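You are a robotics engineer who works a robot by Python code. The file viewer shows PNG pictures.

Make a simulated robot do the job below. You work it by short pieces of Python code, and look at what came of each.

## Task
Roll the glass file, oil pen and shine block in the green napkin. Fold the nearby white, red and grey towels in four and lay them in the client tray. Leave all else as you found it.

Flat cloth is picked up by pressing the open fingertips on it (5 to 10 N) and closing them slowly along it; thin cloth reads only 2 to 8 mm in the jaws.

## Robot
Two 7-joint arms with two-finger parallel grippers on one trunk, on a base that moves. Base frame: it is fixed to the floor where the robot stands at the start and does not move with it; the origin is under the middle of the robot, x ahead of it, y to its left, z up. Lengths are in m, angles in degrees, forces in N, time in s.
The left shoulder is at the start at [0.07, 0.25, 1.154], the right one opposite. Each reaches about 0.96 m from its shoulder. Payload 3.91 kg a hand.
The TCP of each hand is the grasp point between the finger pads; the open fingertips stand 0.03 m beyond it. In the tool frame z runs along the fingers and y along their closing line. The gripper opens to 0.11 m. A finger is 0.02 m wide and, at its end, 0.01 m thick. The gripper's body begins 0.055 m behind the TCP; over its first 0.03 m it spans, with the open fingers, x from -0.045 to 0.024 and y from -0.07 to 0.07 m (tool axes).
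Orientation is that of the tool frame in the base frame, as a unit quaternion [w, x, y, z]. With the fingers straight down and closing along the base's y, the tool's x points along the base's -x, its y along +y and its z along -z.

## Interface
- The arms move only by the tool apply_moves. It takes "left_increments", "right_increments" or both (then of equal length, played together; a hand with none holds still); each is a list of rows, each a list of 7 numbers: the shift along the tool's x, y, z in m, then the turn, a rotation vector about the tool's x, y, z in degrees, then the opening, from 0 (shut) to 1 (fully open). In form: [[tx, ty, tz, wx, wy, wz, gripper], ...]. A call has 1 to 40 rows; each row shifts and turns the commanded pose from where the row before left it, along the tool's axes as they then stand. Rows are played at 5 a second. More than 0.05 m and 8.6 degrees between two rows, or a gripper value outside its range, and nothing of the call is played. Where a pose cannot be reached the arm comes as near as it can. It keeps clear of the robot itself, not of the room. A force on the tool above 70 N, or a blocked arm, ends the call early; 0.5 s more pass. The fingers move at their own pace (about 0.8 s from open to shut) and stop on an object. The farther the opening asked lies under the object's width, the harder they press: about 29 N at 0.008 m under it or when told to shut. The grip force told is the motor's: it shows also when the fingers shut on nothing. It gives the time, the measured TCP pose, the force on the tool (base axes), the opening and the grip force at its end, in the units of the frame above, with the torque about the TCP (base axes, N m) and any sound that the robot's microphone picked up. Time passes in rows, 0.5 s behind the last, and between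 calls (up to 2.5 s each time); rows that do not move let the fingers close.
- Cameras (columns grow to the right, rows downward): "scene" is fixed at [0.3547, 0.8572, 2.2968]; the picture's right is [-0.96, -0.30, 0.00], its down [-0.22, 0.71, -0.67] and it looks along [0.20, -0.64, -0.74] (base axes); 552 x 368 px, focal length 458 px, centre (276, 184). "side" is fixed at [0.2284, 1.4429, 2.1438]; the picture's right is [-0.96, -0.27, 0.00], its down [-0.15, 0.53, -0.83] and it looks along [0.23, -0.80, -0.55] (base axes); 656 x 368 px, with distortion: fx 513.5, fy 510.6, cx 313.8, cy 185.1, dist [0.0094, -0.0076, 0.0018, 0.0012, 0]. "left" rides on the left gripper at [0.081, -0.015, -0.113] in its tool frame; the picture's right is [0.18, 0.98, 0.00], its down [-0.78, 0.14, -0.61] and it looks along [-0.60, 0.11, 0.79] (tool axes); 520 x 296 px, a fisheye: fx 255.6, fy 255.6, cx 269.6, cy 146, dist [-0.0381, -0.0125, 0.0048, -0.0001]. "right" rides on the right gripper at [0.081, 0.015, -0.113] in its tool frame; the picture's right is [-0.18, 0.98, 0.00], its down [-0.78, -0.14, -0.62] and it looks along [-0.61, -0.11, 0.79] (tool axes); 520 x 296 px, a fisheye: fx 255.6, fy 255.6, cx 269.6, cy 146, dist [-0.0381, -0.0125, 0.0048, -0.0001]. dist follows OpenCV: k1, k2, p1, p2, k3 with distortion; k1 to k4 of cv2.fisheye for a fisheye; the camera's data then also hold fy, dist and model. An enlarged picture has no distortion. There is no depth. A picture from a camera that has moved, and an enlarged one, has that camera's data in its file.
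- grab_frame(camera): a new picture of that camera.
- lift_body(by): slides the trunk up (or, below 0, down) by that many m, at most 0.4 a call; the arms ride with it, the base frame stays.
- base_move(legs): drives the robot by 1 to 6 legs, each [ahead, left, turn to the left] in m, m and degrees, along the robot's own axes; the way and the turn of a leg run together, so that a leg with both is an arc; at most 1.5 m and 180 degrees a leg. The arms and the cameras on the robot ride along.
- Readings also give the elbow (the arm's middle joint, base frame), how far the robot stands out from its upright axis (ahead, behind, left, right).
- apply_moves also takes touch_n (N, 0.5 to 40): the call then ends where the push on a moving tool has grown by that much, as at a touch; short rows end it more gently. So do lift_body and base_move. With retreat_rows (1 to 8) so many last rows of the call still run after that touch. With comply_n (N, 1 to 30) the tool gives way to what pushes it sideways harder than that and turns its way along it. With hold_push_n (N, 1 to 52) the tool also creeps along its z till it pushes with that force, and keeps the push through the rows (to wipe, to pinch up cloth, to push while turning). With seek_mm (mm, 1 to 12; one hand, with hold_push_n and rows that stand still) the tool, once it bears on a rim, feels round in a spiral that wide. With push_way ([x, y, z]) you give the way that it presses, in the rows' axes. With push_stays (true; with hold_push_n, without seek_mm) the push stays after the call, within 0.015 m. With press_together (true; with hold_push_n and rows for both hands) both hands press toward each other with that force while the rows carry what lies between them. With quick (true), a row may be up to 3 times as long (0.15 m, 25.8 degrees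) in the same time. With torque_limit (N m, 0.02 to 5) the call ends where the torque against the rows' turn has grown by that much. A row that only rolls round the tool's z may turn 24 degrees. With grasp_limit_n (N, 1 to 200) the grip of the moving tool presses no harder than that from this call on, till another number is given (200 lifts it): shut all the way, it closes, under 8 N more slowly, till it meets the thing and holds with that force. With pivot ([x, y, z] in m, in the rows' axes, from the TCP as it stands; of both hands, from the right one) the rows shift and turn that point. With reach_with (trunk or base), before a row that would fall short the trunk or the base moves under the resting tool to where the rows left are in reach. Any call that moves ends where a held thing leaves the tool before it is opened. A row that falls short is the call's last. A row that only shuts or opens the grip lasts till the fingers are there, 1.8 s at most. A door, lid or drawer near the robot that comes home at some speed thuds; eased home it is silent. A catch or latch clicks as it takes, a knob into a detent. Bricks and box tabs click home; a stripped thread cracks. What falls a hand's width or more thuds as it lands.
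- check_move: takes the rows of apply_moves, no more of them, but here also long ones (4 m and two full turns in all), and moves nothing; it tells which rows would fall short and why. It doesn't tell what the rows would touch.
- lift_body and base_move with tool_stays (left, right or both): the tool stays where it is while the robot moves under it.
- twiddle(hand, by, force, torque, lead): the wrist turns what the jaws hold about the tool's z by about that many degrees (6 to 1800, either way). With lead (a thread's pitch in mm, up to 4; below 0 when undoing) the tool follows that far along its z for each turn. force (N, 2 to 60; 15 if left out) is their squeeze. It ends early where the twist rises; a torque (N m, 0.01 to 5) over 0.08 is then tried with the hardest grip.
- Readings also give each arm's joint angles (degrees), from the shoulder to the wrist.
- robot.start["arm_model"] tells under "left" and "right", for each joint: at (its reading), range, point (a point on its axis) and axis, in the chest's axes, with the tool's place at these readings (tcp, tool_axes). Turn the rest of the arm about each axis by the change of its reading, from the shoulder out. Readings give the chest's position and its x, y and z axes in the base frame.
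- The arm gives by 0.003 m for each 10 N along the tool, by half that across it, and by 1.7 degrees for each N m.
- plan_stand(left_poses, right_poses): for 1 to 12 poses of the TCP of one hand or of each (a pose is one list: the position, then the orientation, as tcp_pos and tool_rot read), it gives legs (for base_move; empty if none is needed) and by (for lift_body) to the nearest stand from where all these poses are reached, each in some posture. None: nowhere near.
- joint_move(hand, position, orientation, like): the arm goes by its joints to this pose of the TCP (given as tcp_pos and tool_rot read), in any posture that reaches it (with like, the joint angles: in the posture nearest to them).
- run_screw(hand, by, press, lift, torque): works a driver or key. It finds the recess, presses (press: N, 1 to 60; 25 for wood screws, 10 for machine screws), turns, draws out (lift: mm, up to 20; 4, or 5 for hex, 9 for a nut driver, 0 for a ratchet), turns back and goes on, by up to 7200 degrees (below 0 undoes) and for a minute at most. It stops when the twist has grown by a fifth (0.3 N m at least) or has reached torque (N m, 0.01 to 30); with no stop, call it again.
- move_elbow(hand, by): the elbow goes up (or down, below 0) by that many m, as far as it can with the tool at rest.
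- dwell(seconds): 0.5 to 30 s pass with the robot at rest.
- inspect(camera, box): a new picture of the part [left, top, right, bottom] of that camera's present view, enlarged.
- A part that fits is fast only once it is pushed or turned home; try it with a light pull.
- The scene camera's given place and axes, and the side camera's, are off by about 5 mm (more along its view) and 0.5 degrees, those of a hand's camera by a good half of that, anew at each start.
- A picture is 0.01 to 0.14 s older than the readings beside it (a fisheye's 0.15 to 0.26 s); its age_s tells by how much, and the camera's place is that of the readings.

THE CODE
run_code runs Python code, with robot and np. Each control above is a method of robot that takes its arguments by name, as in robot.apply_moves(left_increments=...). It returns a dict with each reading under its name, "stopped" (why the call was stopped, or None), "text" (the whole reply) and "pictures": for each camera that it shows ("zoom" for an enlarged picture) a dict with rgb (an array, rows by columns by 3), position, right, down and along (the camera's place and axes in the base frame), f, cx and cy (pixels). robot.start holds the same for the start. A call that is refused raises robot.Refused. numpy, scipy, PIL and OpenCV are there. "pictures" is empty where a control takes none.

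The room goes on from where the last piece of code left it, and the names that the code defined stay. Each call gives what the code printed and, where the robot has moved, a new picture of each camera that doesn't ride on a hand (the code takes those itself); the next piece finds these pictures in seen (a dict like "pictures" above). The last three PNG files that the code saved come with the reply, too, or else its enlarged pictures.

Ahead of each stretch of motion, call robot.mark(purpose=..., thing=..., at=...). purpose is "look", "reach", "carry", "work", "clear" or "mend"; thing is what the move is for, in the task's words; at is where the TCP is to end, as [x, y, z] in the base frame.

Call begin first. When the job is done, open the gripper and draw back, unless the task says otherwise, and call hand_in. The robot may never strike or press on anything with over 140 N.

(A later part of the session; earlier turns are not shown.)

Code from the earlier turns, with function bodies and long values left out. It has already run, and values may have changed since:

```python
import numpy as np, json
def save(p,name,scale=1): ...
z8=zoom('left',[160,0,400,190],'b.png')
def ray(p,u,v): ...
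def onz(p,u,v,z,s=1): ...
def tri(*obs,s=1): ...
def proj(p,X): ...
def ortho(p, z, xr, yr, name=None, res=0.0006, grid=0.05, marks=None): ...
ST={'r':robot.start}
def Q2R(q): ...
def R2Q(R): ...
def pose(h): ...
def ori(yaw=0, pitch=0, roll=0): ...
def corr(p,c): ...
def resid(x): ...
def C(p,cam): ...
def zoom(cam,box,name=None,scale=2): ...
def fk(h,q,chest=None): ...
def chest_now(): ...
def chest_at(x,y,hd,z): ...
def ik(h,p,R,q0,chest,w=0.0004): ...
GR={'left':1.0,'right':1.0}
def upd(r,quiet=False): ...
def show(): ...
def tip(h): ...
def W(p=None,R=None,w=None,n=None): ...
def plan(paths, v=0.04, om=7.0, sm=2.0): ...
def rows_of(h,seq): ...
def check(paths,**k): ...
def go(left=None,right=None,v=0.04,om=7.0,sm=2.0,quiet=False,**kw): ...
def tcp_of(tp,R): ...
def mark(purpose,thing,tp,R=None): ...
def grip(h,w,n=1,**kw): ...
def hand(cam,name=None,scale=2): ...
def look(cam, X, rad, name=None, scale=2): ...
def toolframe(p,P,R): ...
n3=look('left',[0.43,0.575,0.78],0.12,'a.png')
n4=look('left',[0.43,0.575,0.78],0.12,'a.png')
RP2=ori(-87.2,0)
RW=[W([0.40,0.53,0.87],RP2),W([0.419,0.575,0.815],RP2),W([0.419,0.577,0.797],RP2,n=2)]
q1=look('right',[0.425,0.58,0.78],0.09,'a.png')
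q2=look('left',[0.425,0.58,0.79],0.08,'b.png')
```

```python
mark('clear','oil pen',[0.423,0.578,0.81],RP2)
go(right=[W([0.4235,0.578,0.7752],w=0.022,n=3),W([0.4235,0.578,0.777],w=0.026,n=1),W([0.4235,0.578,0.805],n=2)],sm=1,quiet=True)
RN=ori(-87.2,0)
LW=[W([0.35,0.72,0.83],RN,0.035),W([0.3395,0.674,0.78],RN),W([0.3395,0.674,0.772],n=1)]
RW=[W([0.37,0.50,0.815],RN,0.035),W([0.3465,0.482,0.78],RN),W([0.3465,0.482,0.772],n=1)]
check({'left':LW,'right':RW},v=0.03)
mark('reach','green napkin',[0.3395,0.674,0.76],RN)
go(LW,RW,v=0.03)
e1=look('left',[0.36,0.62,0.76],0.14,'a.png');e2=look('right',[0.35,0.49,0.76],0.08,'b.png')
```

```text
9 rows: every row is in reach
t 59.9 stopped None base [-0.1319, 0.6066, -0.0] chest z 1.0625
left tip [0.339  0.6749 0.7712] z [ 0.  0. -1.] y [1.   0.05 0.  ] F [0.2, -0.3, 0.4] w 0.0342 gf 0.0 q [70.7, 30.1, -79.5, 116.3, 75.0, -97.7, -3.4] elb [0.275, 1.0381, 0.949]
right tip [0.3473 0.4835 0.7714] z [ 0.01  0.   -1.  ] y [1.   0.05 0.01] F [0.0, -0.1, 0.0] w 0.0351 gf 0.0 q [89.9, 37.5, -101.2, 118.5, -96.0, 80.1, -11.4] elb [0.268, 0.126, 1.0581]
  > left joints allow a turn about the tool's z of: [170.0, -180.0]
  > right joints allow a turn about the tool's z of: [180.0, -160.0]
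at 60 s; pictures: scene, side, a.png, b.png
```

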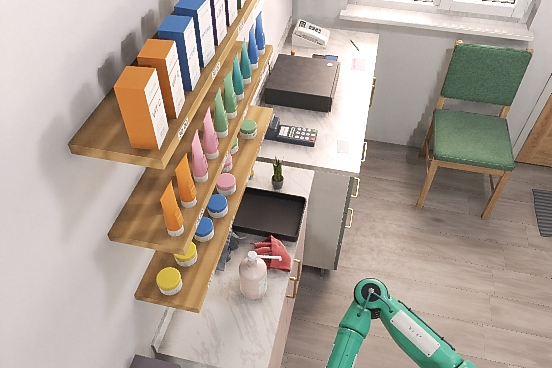

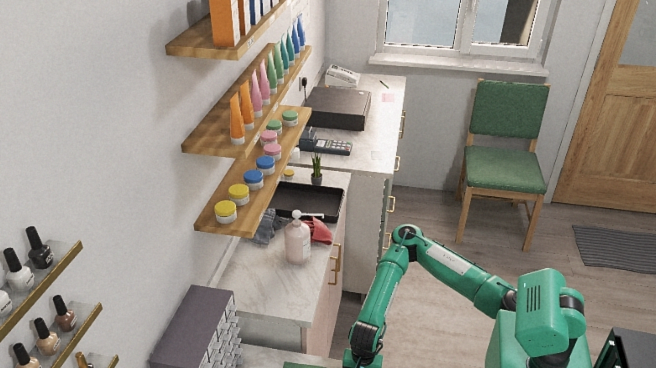

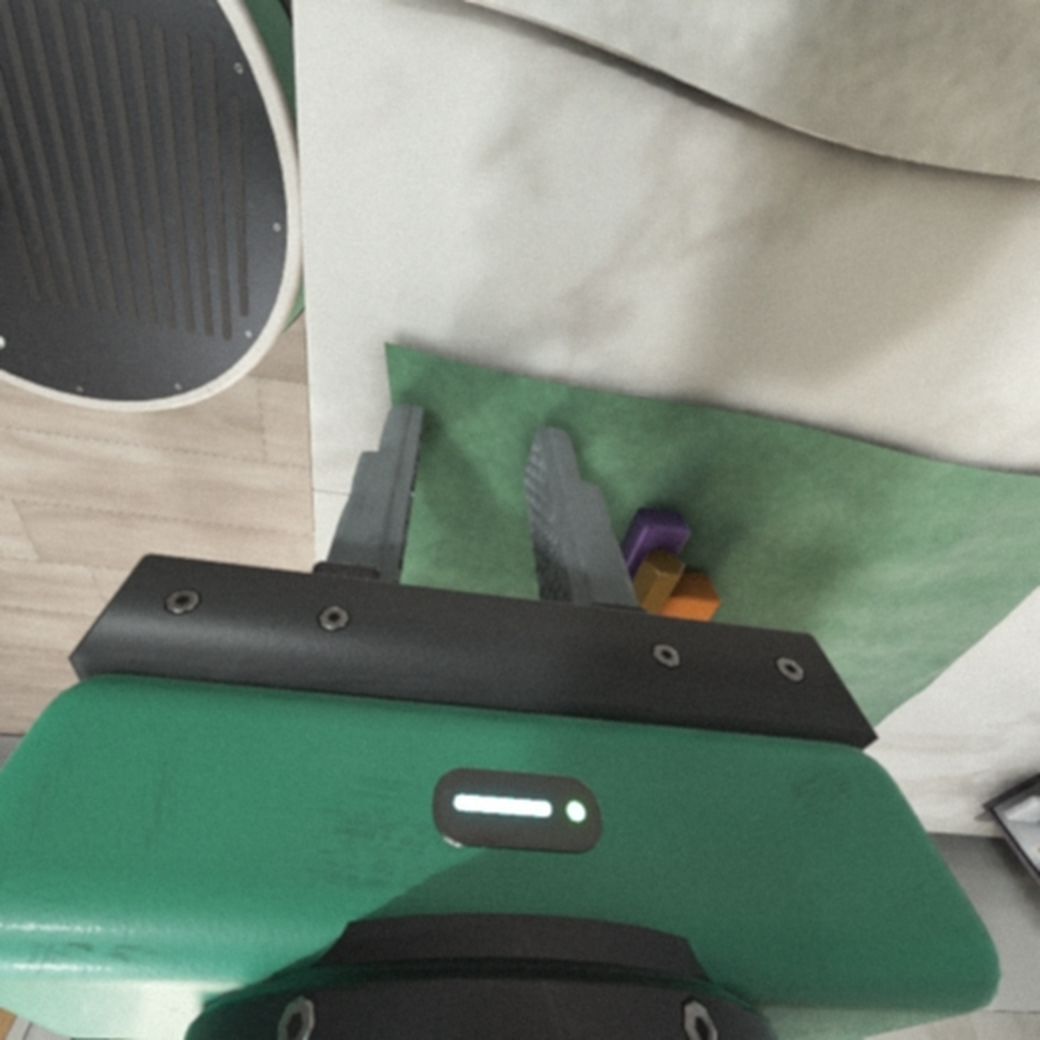

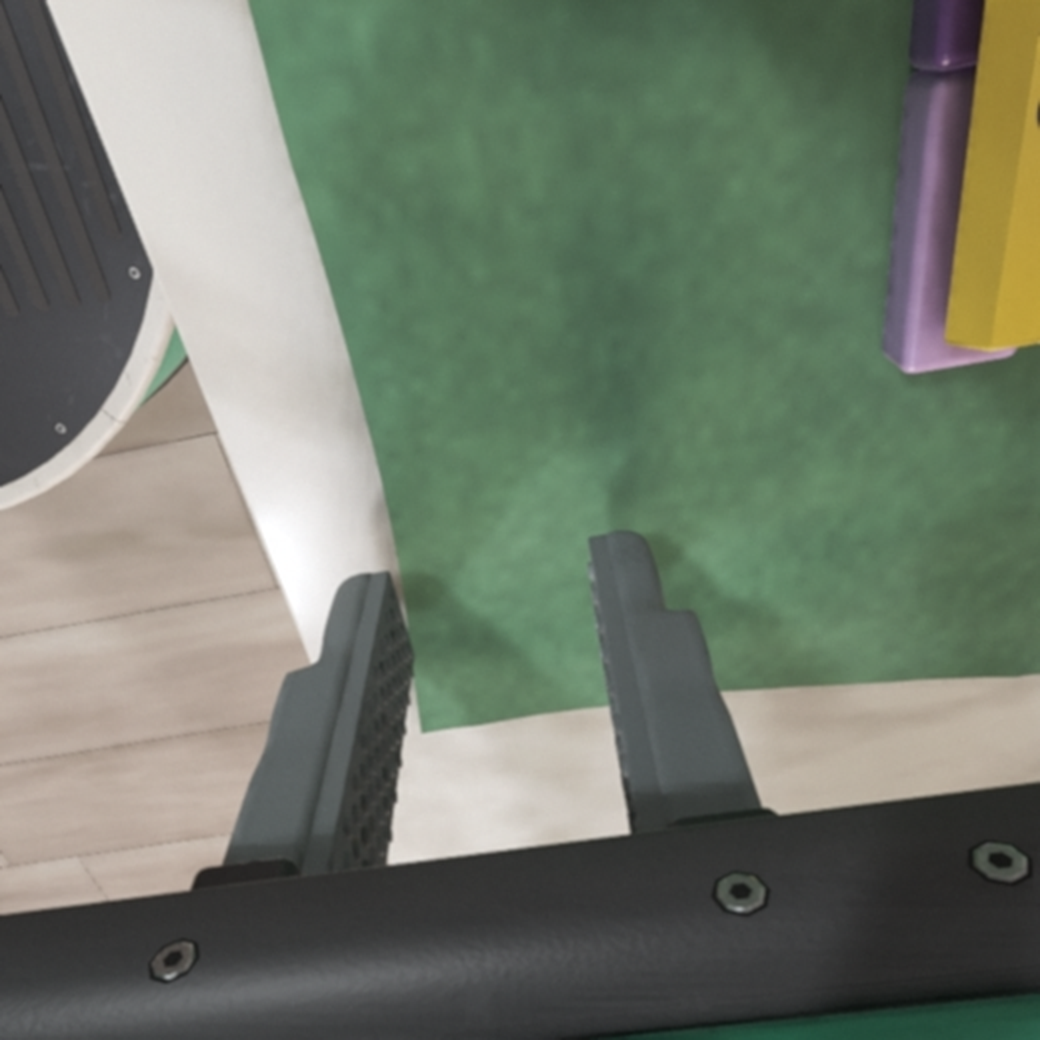

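```python
show()
print('left corner',onz(e1,385,343,0.759,s=2),'edge',onz(e1,392,405,0.759,s=2))
print('right edge',[onz(e2,u,v,0.759,s=2) for u,v in [(250,0),(352,370),(398,560),(421,732)]])
print('corner tri',tri((e1,385,343),(z8,901,209),s=2),tri((e2,421,732),(z8,194,105),s=2))
print('right finger',onz(e2,389,572,tip('right')[2],s=2),onz(e2,589,538,tip('right')[2],s=2))
print('left finger',onz(e1,424,406,tip('left')[2],s=2),onz(e1,541,428,tip('left')[2],s=2))
```

```text
t 59.9 stopped None base [-0.1319, 0.6066, -0.0] chest z 1.0625
left tip [0.339  0.6749 0.7712] z [ 0.  0. -1.] y [1.   0.05 0.  ] F [0.2, -0.3, 0.4] w 0.0342 gf 0.0 q [70.7, 30.1, -79.5, 116.3, 75.0, -97.7, -3.4] elb [0.275, 1.0381, 0.949]
right tip [0.3473 0.4835 0.7714] z [ 0.01  0.   -1.  ] y [1.   0.05 0.01] F [0.0, -0.1, 0.0] w 0.0351 gf 0.0 q [89.9, 37.5, -101.2, 118.5, -96.0, 80.1, -11.4] elb [0.268, 0.126, 1.0581]
  > left joints allow a turn about the tool's z of: [170.0, -180.0]
  > right joints allow a turn about the tool's z of: [180.0, -160.0]
left corner [0.3067 0.6937 0.759 ] edge [0.3116 0.6736 0.759 ]
right edge [array([0.3232, 0.5733, 0.759 ]), array([0.3258, 0.5232, 0.759 ]), array([0.3264, 0.4862, 0.759 ]), array([0.3229, 0.4421, 0.759 ])]
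corner tri (array([0.308 , 0.6968, 0.7671]), [0.0006, 0.0006]) (array([0.3229, 0.4454, 0.7625]), [0.0009, 0.0009])
right finger [0.3266 0.4903 0.7714] [0.3637 0.4925 0.7714]
left finger [0.3218 0.6819 0.7712] [0.3588 0.6829 0.7712]
at 60 s; pictures: none, as the robot has not moved
```

```python
def pinch(hs,shift=None,force=7,still=3,step=0.004,limit=200):
    # shift: base-frame vector per hand, travelled while closing
    hs=[hs] if isinstance(hs,str) else hs
    n=max(2,int(max(GR[h] for h in hs)*0.11/step));kw={}
    for h in hs:
        p,R=pose(h);d=R.inv().apply(np.array((shift or {}).get(h,[0,0,0]),float))/n
        kw[h+'_increments']=[[0,0,0,0,0,0,GR[h]]]*still+[[float(d[0]),float(d[1]),float(d[2]),0,0,0,GR[h]*(1-(i+1)/n)] for i in range(n)]+[[0,0,0,0,0,0,0]]
    r=robot.apply_moves(hold_push_n=force,grasp_limit_n=limit,**kw)
    for h in hs: GR[h]=0.0
    return upd(r)
mark('work','green napkin',[0.355,0.674,0.758],RN)
go([W([0.337,0.672,0.763],RN)],[W([0.3525,0.482,0.761],RN)],v=0.008,sm=1,touch_n=3,quiet=True)
print(ST['r']['stopped'],tip('left'),tip('right'))
pinch(['left','right'],{'left':[0.015,0.0007,0],'right':[0.015,0.0007,0]})
e3=look('left',[0.36,0.66,0.76],0.08,'a.png');e4=look('right',[0.36,0.49,0.76],0.08,'b.png')
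```

```text
stopped in row 3 (left hand): the force on the tool changed by as much as was asked; the commanded pose now lies on the row's line, as far along as the tool got [0.3375 0.6724 0.7653] [0.3508 0.482  0.7635]
t 63.8 stopped None base [-0.1319, 0.6066, -0.0] chest z 1.0626
left tip [0.3521 0.6723 0.7652] z [ 0. -0. -1.] y [ 1.    0.04 -0.  ] F [-1.5, -0.8, 6.6] w 0.002 gf 29.1 q [70.5, 29.4, -79.7, 113.6, 74.5, -96.9, -6.0] elb [0.2771, 1.0342, 0.947]
right tip [0.3655 0.4834 0.761 ] z [ 0.  0. -1.] y [1.   0.04 0.  ] F [-2.0, 1.1, 6.9] w 0.002 gf 29.1 q [88.7, 36.7, -101.2, 114.7, -96.3, 79.5, -13.8] elb [0.271, 0.1309, 1.0508]
  > left joints allow a turn about the tool's z of: [170.0, -180.0]
  > right joints allow a turn about the tool's z of: [190.0, -150.0]
at 64 s; pictures: scene, side, a.png, b.png
```

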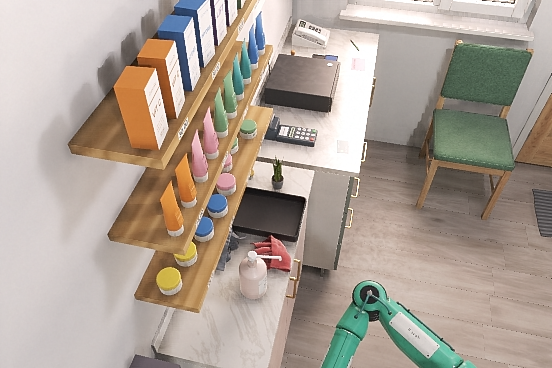

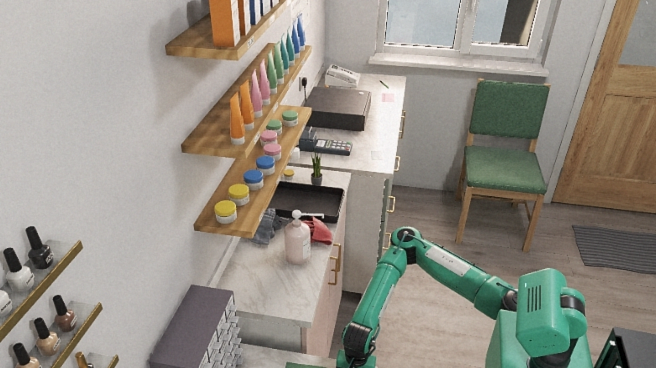

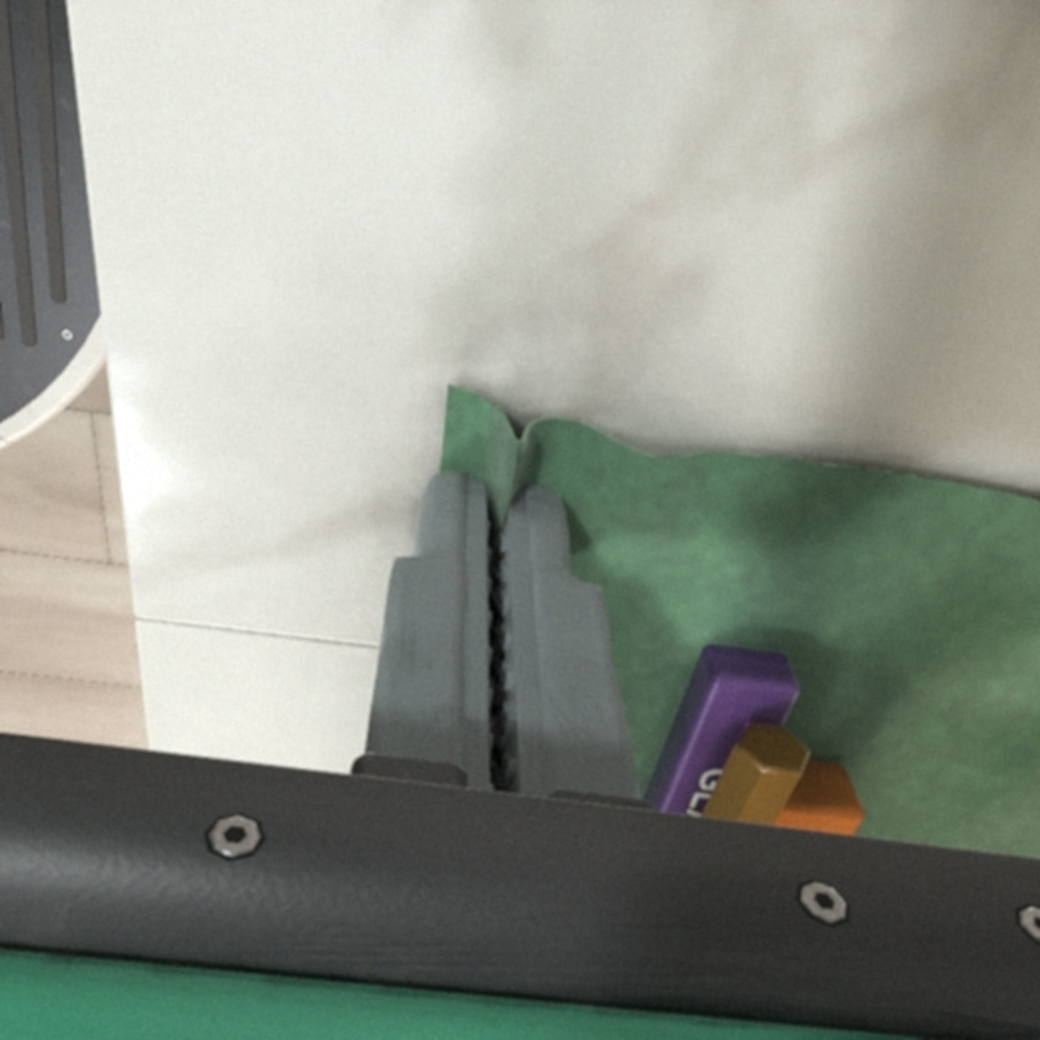

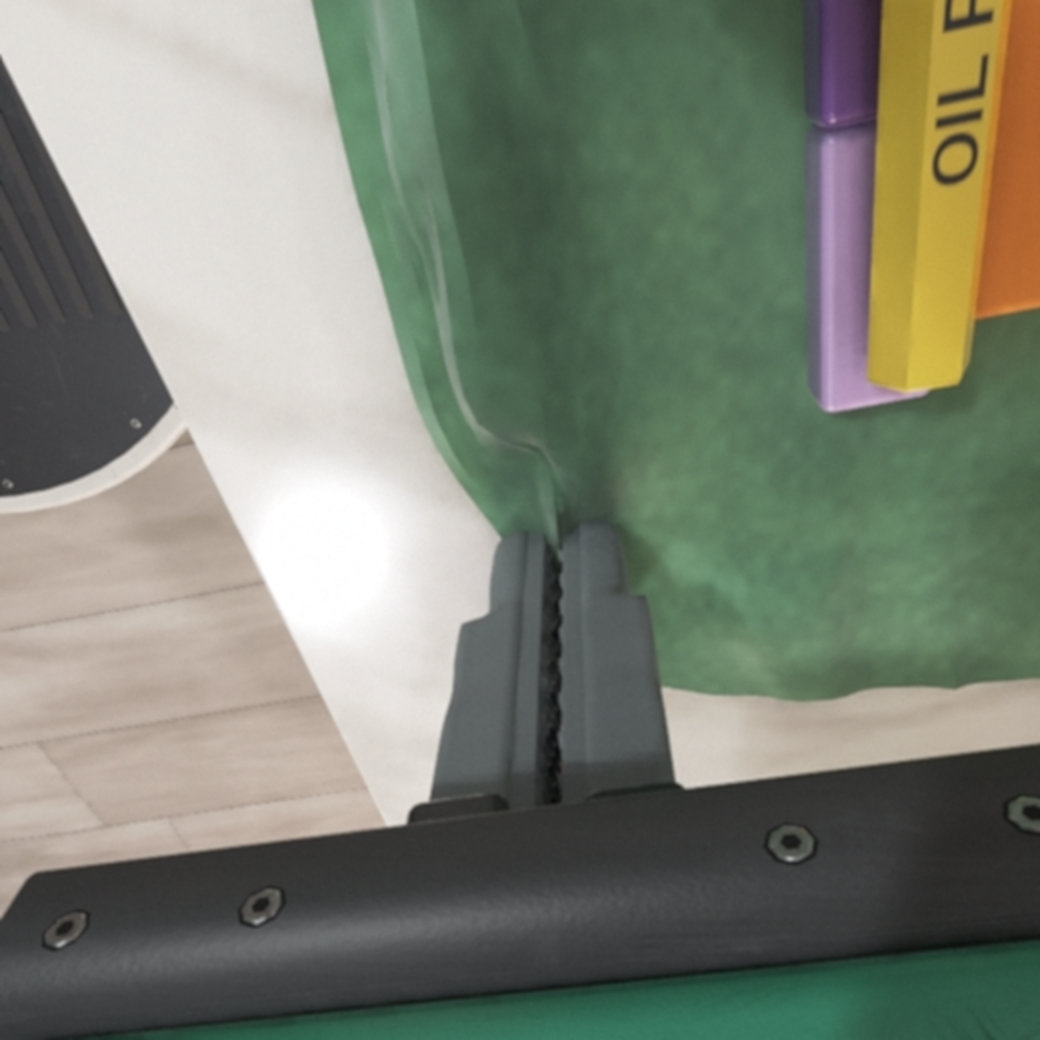

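```python
def RNr(r,yaw=-87.2): return ori(yaw,0,r)
LW=[W([0.362,0.6735,0.792],RNr(0)),W([0.393,0.675,0.815],RNr(-12)),W([0.426,0.677,0.813],RNr(-28)),W([0.452,0.678,0.797],RNr(-40))]
RW=[W([0.374,0.483,0.786],RNr(0)),W([0.402,0.484,0.805],RNr(-12)),W([0.432,0.486,0.805],RNr(-28)),W([0.456,0.487,0.791],RNr(-40))]
check({'left':LW,'right':RW},v=0.014,om=5)
mark('work','green napkin',[0.452,0.678,0.797],RNr(-40))
go(LW,RW,v=0.014,om=5)
e3=look('left',[0.43,0.65,0.78],0.08,'a.png');e4=look('right',[0.43,0.52,0.78],0.10,'b.png');look('side',[0.45,0.48,0.79],0.1,'c.png');
```

```text
13 rows: every row is in reach
t 66.9 stopped None base [-0.1319, 0.6066, -0.0] chest z 1.0629
left tip [0.4526 0.678  0.7951] z [-0.64 -0.04 -0.77] y [ 0.77  0.04 -0.64] F [0.3, -3.6, -0.1] w 0.002 gf 29.0 q [83.3, 15.7, -93.2, 62.7, 117.9, -107.4, -36.5] elb [0.3259, 0.9429, 1.0161]
right tip [0.4573 0.4873 0.7883] z [-0.64 -0.03 -0.76] y [ 0.76  0.03 -0.65] F [0.4, 3.6, -0.4] w 0.002 gf 29.0 q [87.0, 17.8, -101.5, 62.9, -59.8, 107.2, -46.2] elb [0.325, 0.2508, 1.0391]
  > left joints allow a turn about the tool's z of: [130.0, -230.0]
  > right joints allow a turn about the tool's z of: [230.0, -120.0]
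at 67 s; pictures: scene, side, a.png, b.png, c.png
```

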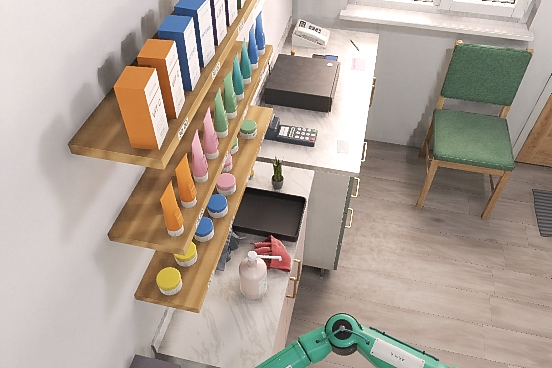

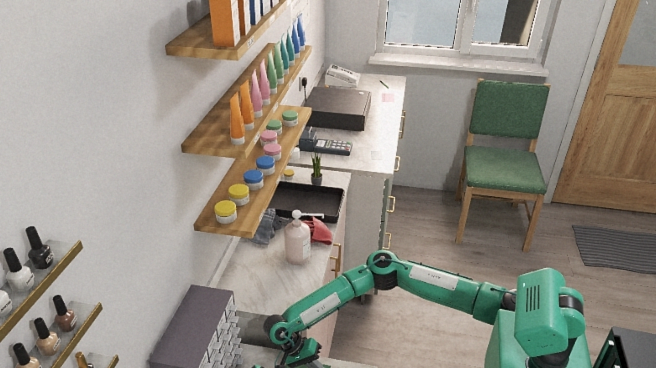

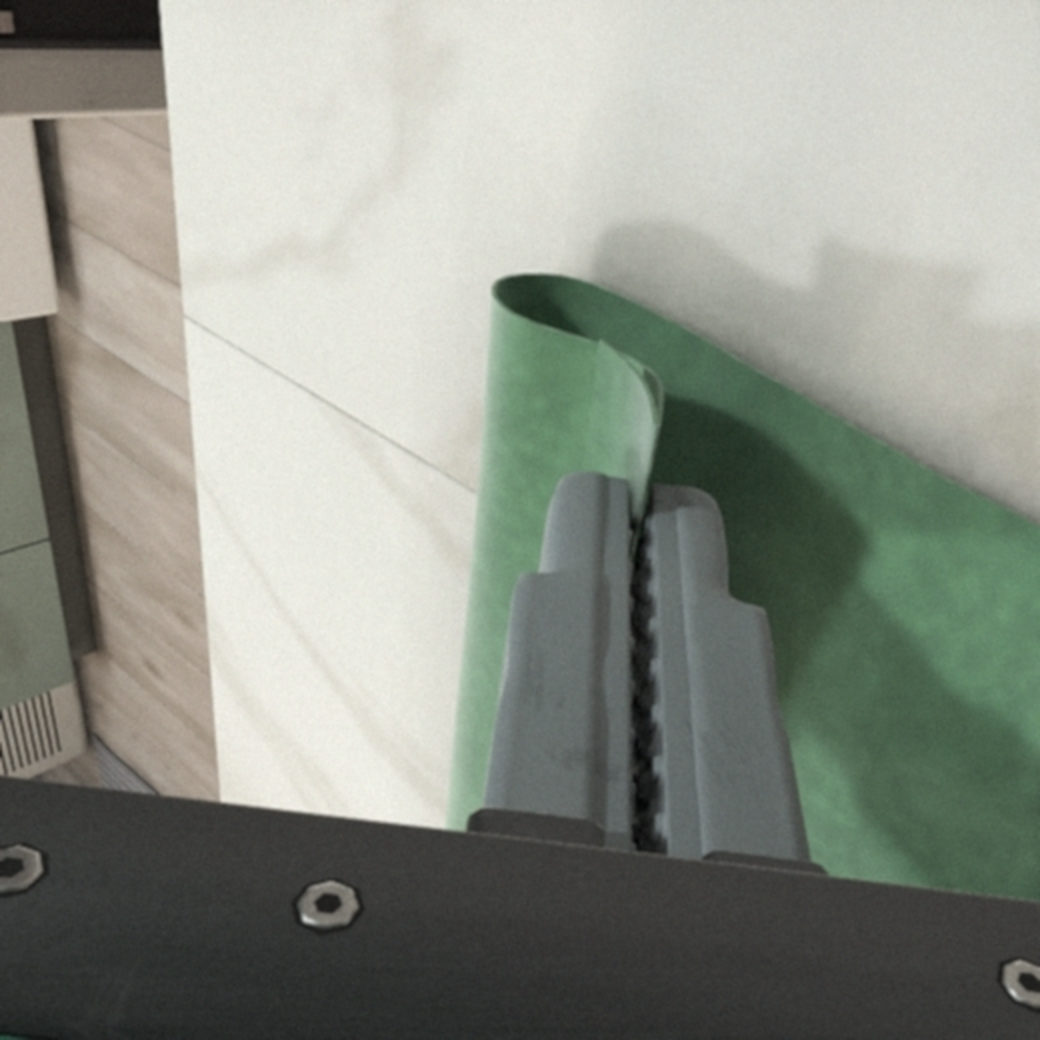

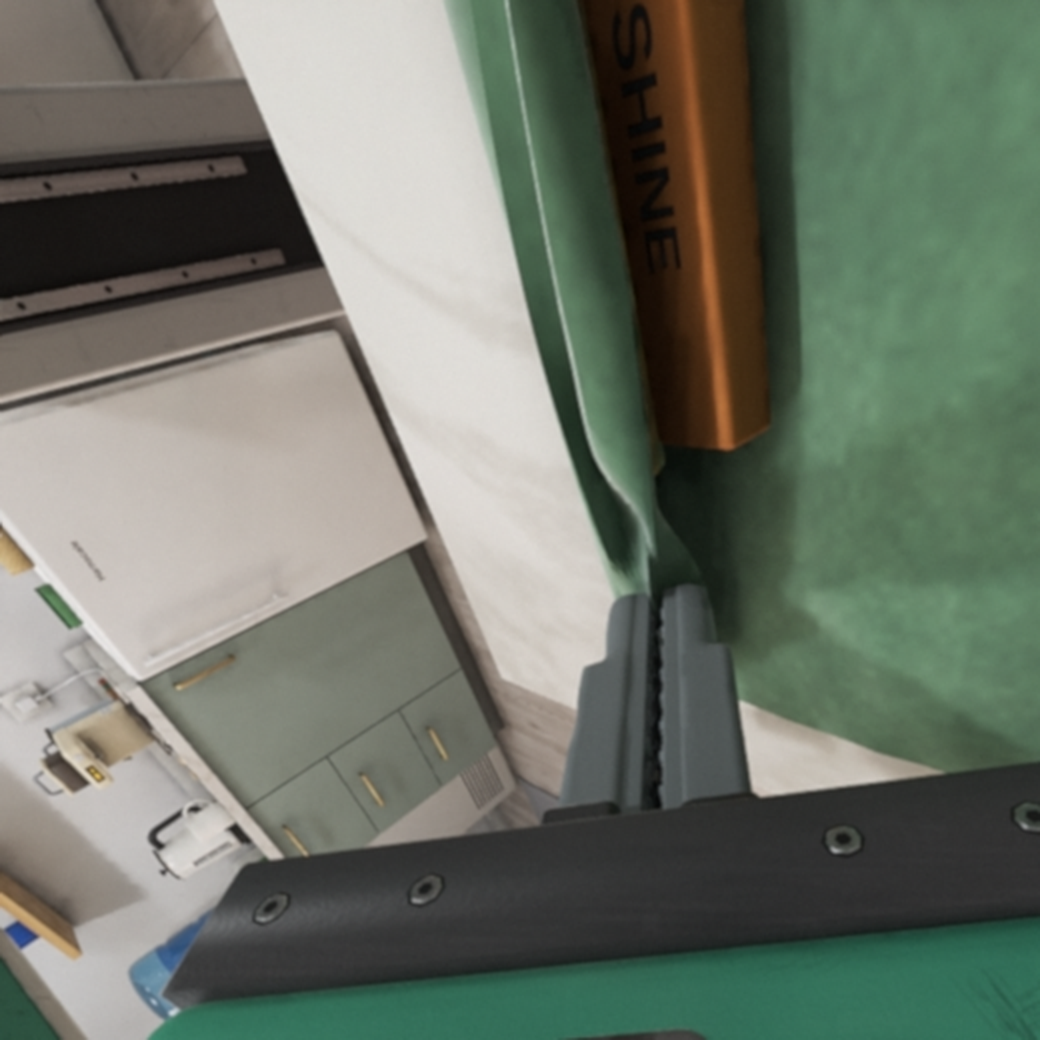

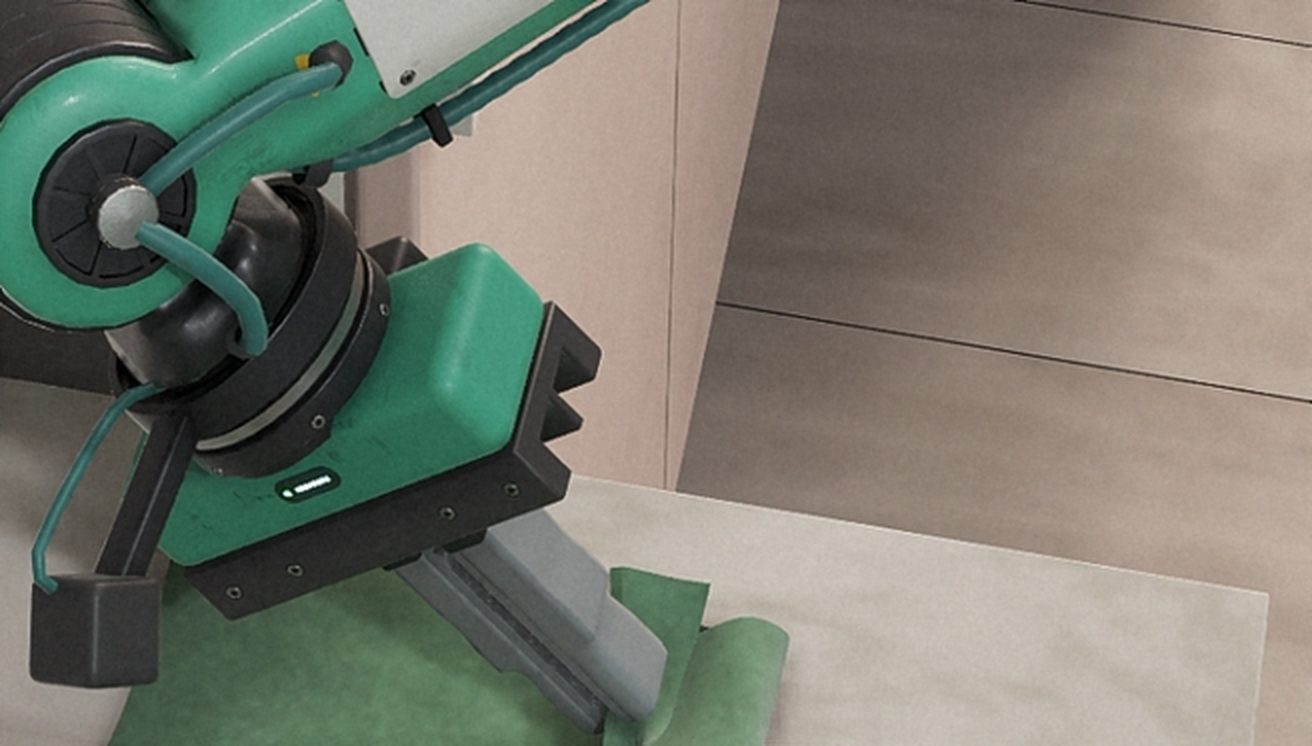

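```python
LW=[W([0.460,0.677,0.794],RNr(-40),0.0,n=2),W([0.466,0.677,0.794],w=0.018,n=3),W([0.495,0.679,0.797],RNr(-35),0.02,n=3),W([0.53,0.684,0.825],RNr(-10),0.035)]
RW=[W([0.466,0.489,0.789],RNr(-40),0.0,n=2),W([0.472,0.489,0.789],w=0.018,n=3),W([0.502,0.490,0.792],RNr(-35),0.02,n=3),W([0.54,0.491,0.82],RNr(-10),0.035)]
mark('clear','green napkin',[0.53,0.684,0.825],RNr(-10))
go(LW,RW,v=0.02,om=6,sm=1.5)
e3=look('left',[0.47,0.63,0.77],0.13,'a.png');e4=look('right',[0.47,0.54,0.77],0.14,'b.png');look('side',[0.45,0.48,0.79],0.1,'c.png');
```

```text
t 70.1 stopped None base [-0.1319, 0.6066, -0.0] chest z 1.0639
left tip [0.5309 0.6846 0.8242] z [-0.18  0.   -0.98] y [ 0.98  0.04 -0.18] F [-0.1, -0.3, 0.2] w 0.0341 gf 0.1 q [90.9, 18.8, -94.6, 71.4, 99.8, -92.4, -35.2] elb [0.323, 0.9641, 1.068]
right tip [0.5397 0.4899 0.8189] z [-0.18 -0.01 -0.98] y [ 0.98  0.05 -0.18] F [0.1, -0.2, 0.1] w 0.0341 gf 0.0 q [94.1, 21.2, -101.2, 71.1, -76.3, 89.2, -44.5] elb [0.3192, 0.2279, 1.0879]
  > left joints allow a turn about the tool's z of: [130.0, -210.0]
  > right joints allow a turn about the tool's z of: [230.0, -120.0]
at 70 s; pictures: scene, side, a.png, b.png, c.png
```

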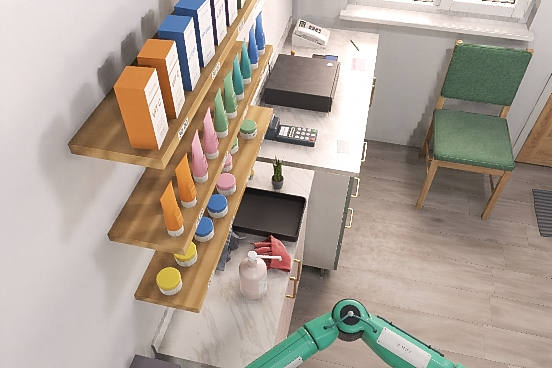

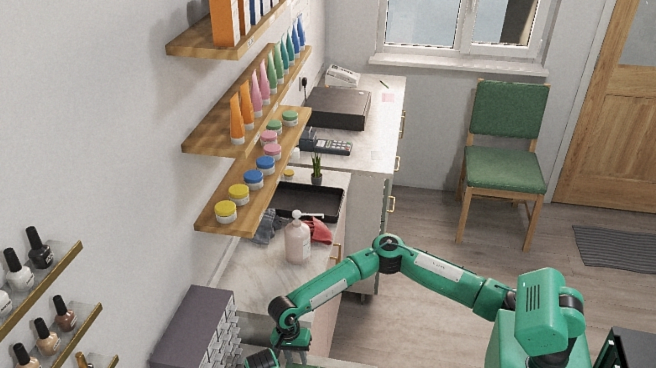

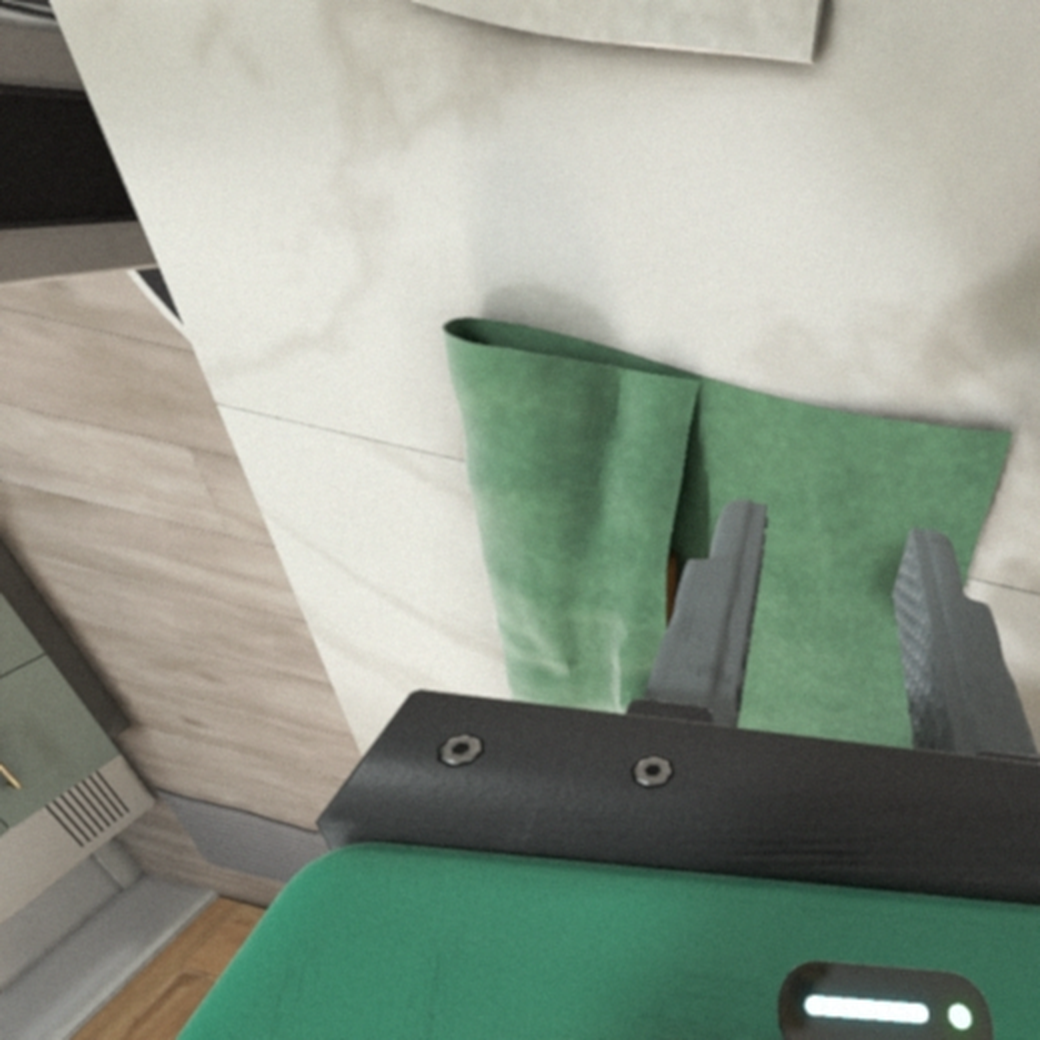

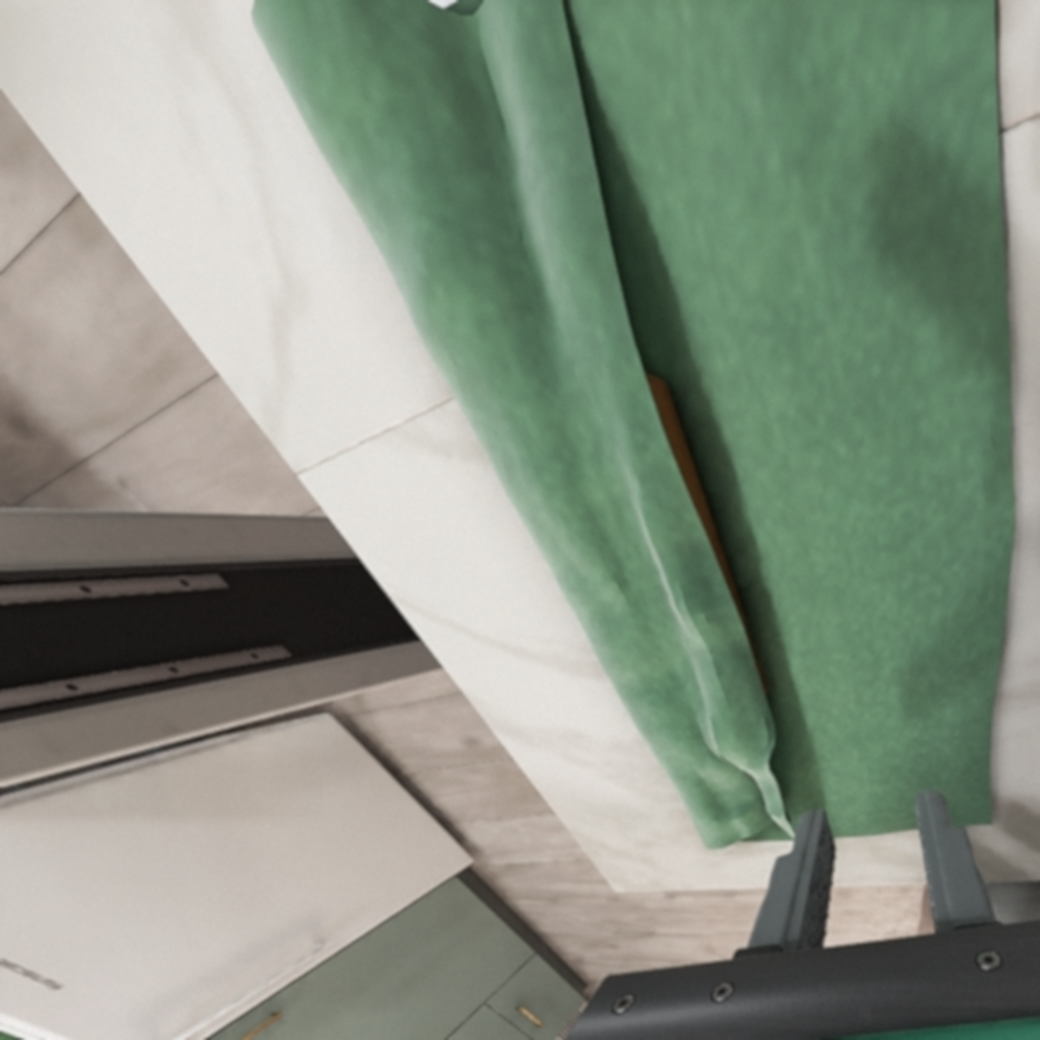

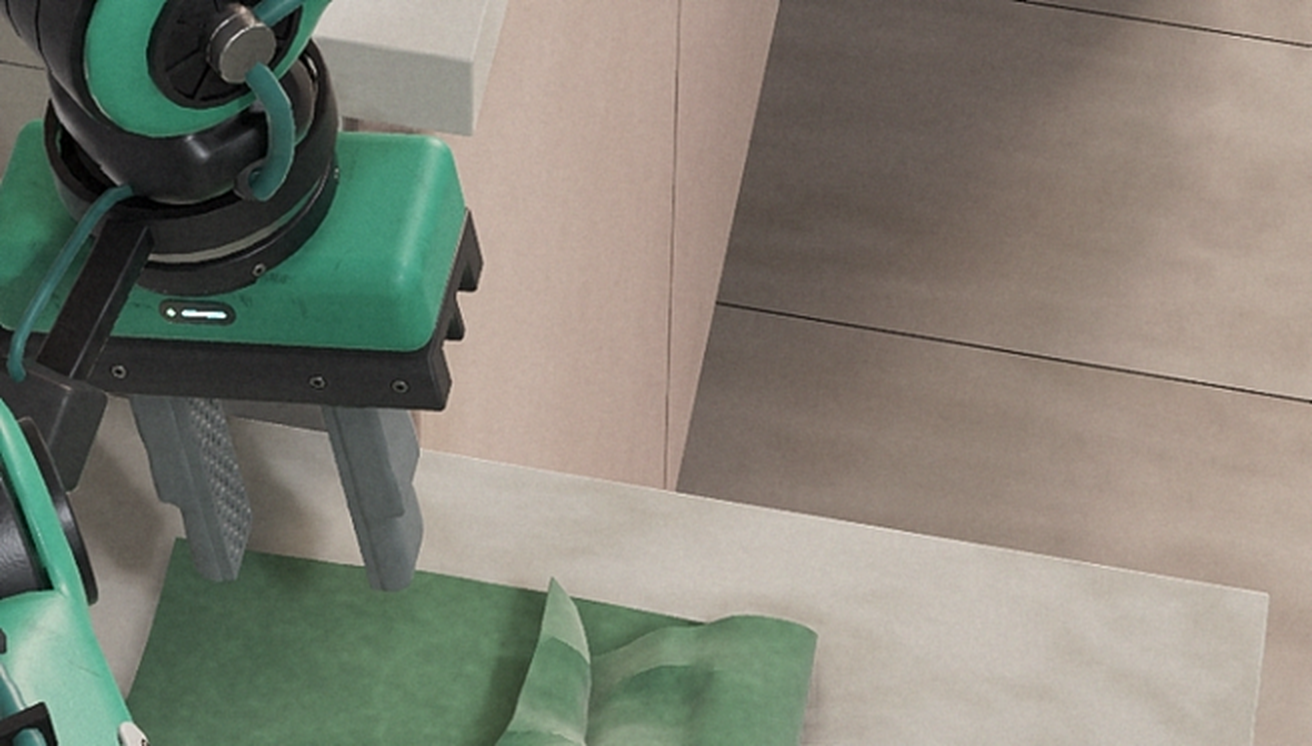

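```python
sd=look('side',[0.45,0.48,0.79],0.1)
print('far left corner',onz(e3,1011,433,0.763,s=2),'far edge L',onz(e3,965,590,0.763,s=2))
print('far edge R',[onz(e4,u,v,0.761,s=2) for u,v in [(996,0),(1003,200),(1014,520),(995,720),(992,823)]])
print('flap left corner',onz(e3,699,380,0.766,s=2),'fold left',onz(e3,444,328,0.772,s=2))
print('block far bottom',onz(e4,667,382,0.762,s=2),onz(e4,745,620,0.762,s=2))
for z in (0.775,0.785): print('lip',z,[onz(e4,u,v,z,s=2) for u,v in [(566,0),(610,230),(648,372),(700,520),(770,720)]],onz(e3,668,600,z+0.003,s=2))
print('near side',[onz(e4,u,v,0.77,s=2) for u,v in [(254,20),(455,400),(590,630),(706,846)]],[onz(e3,u,v,0.774,s=2) for u,v in [(466,460),(512,695)]])
print('right corner tip',tri((e4,793,836),(sd,553,578),s=2))
ortho(e4,0.77,(0.36,0.62),(0.42,0.74),'a.png',res=0.0004)
```

```text
far left corner [0.573  0.7047 0.763 ] far edge L [0.5789 0.6474 0.763 ]
far edge R [array([0.5779, 0.6637, 0.761 ]), array([0.5811, 0.6387, 0.761 ]), array([0.589 , 0.5751, 0.761 ]), array([0.5865, 0.506 , 0.761 ]), array([0.5881, 0.4509, 0.761 ])]
flap left corner [0.4753 0.6946 0.766 ] fold left [0.3952 0.6901 0.772 ]
block far bottom [0.4752 0.6248 0.762 ] [0.4794 0.5564 0.762 ]
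lip 0.775 [array([0.4841, 0.6769, 0.775 ]), array([0.4781, 0.6488, 0.775 ]), array([0.4765, 0.6242, 0.775 ]), array([0.4791, 0.5892, 0.775 ]), array([0.4843, 0.5176, 0.775 ])] [0.4757 0.6168 0.778 ]
lip 0.785 [array([0.4891, 0.6712, 0.785 ]), array([0.4834, 0.6446, 0.785 ]), array([0.4819, 0.6214, 0.785 ]), array([0.4844, 0.5884, 0.785 ]), array([0.4893, 0.5207, 0.785 ])] [0.479  0.6246 0.788 ]
near side [array([0.3971, 0.6952, 0.77  ]), array([0.3991, 0.6314, 0.77  ]), array([0.4081, 0.561 , 0.77  ]), array([0.4156, 0.4423, 0.77  ])] [array([0.3986, 0.6478, 0.774 ]), array([0.4071, 0.5372, 0.774 ])]
right corner tip (array([0.4848, 0.4604, 0.7873]), [0.0005, 0.0005])
at 70 s; pictures: a.png
```

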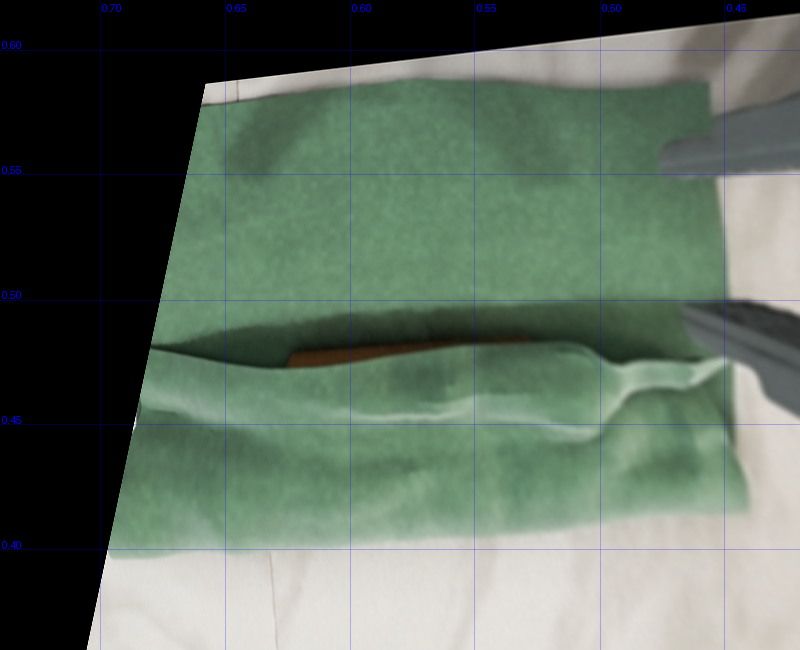

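```python
mark('reach','green napkin',[0.5545,0.677,0.765],RN)
go([W([0.5545,0.677,0.785],RN,0.028),W([0.5545,0.677,0.768],n=2)],[W([0.5685,0.487,0.781],RN,0.028),W([0.5685,0.487,0.764],n=2)],v=0.02)
mark('work','green napkin',[0.542,0.677,0.765],RN)
pinch(['left','right'],{'left':[-0.012,-0.0006,0],'right':[-0.012,-0.0006,0]},force=6,still=4)
e3=look('left',[0.53,0.66,0.765],0.08,'a.png');e4=look('right',[0.53,0.51,0.765],0.09,'b.png')
```

```text
t 71.8 stopped None base [-0.1319, 0.6066, -0.0] chest z 1.0623
left tip [0.5543 0.6769 0.7681] z [ 0. -0. -1.] y [ 1.    0.05 -0.  ] F [0.2, -0.3, 0.1] w 0.03 gf 0.2 q [88.2, 18.9, -98.0, 73.8, 90.6, -81.0, -32.5] elb [0.323, 0.965, 1.048]
right tip [0.5687 0.4873 0.7635] z [ 0.  0. -1.] y [1.   0.05 0.  ] F [0.0, -0.4, 0.1] w 0.0302 gf 0.0 q [91.6, 22.0, -104.7, 73.0, -84.6, 76.8, -42.6] elb [0.3167, 0.2231, 1.069]
  > left joints allow a turn about the tool's z of: [130.0, -200.0]
  > right joints allow a turn about the tool's z of: [220.0, -120.0]
t 74.2 stopped None base [-0.1319, 0.6066, -0.0] chest z 1.0622
left tip [0.5434 0.6757 0.7653] z [ 0.   -0.01 -1.  ] y [1.   0.05 0.  ] F [1.7, -2.0, 6.1] w 0.0079 gf 12.8 q [87.8, 19.9, -97.9, 76.6, 89.8, -80.4, -30.5] elb [0.321, 0.972, 1.0461]
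right tip [0.5576 0.4883 0.7617] z [ 0.  0. -1.] y [1.   0.05 0.  ] F [1.4, 1.7, 5.5] w 0.0018 gf 29.3 q [91.7, 22.9, -104.9, 75.6, -85.1, 76.3, -40.9] elb [0.3151, 0.2171, 1.069]
  > left joints allow a turn about the tool's z of: [140.0, -200.0]
  > right joints allow a turn about the tool's z of: [210.0, -130.0]
at 74 s; pictures: scene, side, a.png, b.png
```

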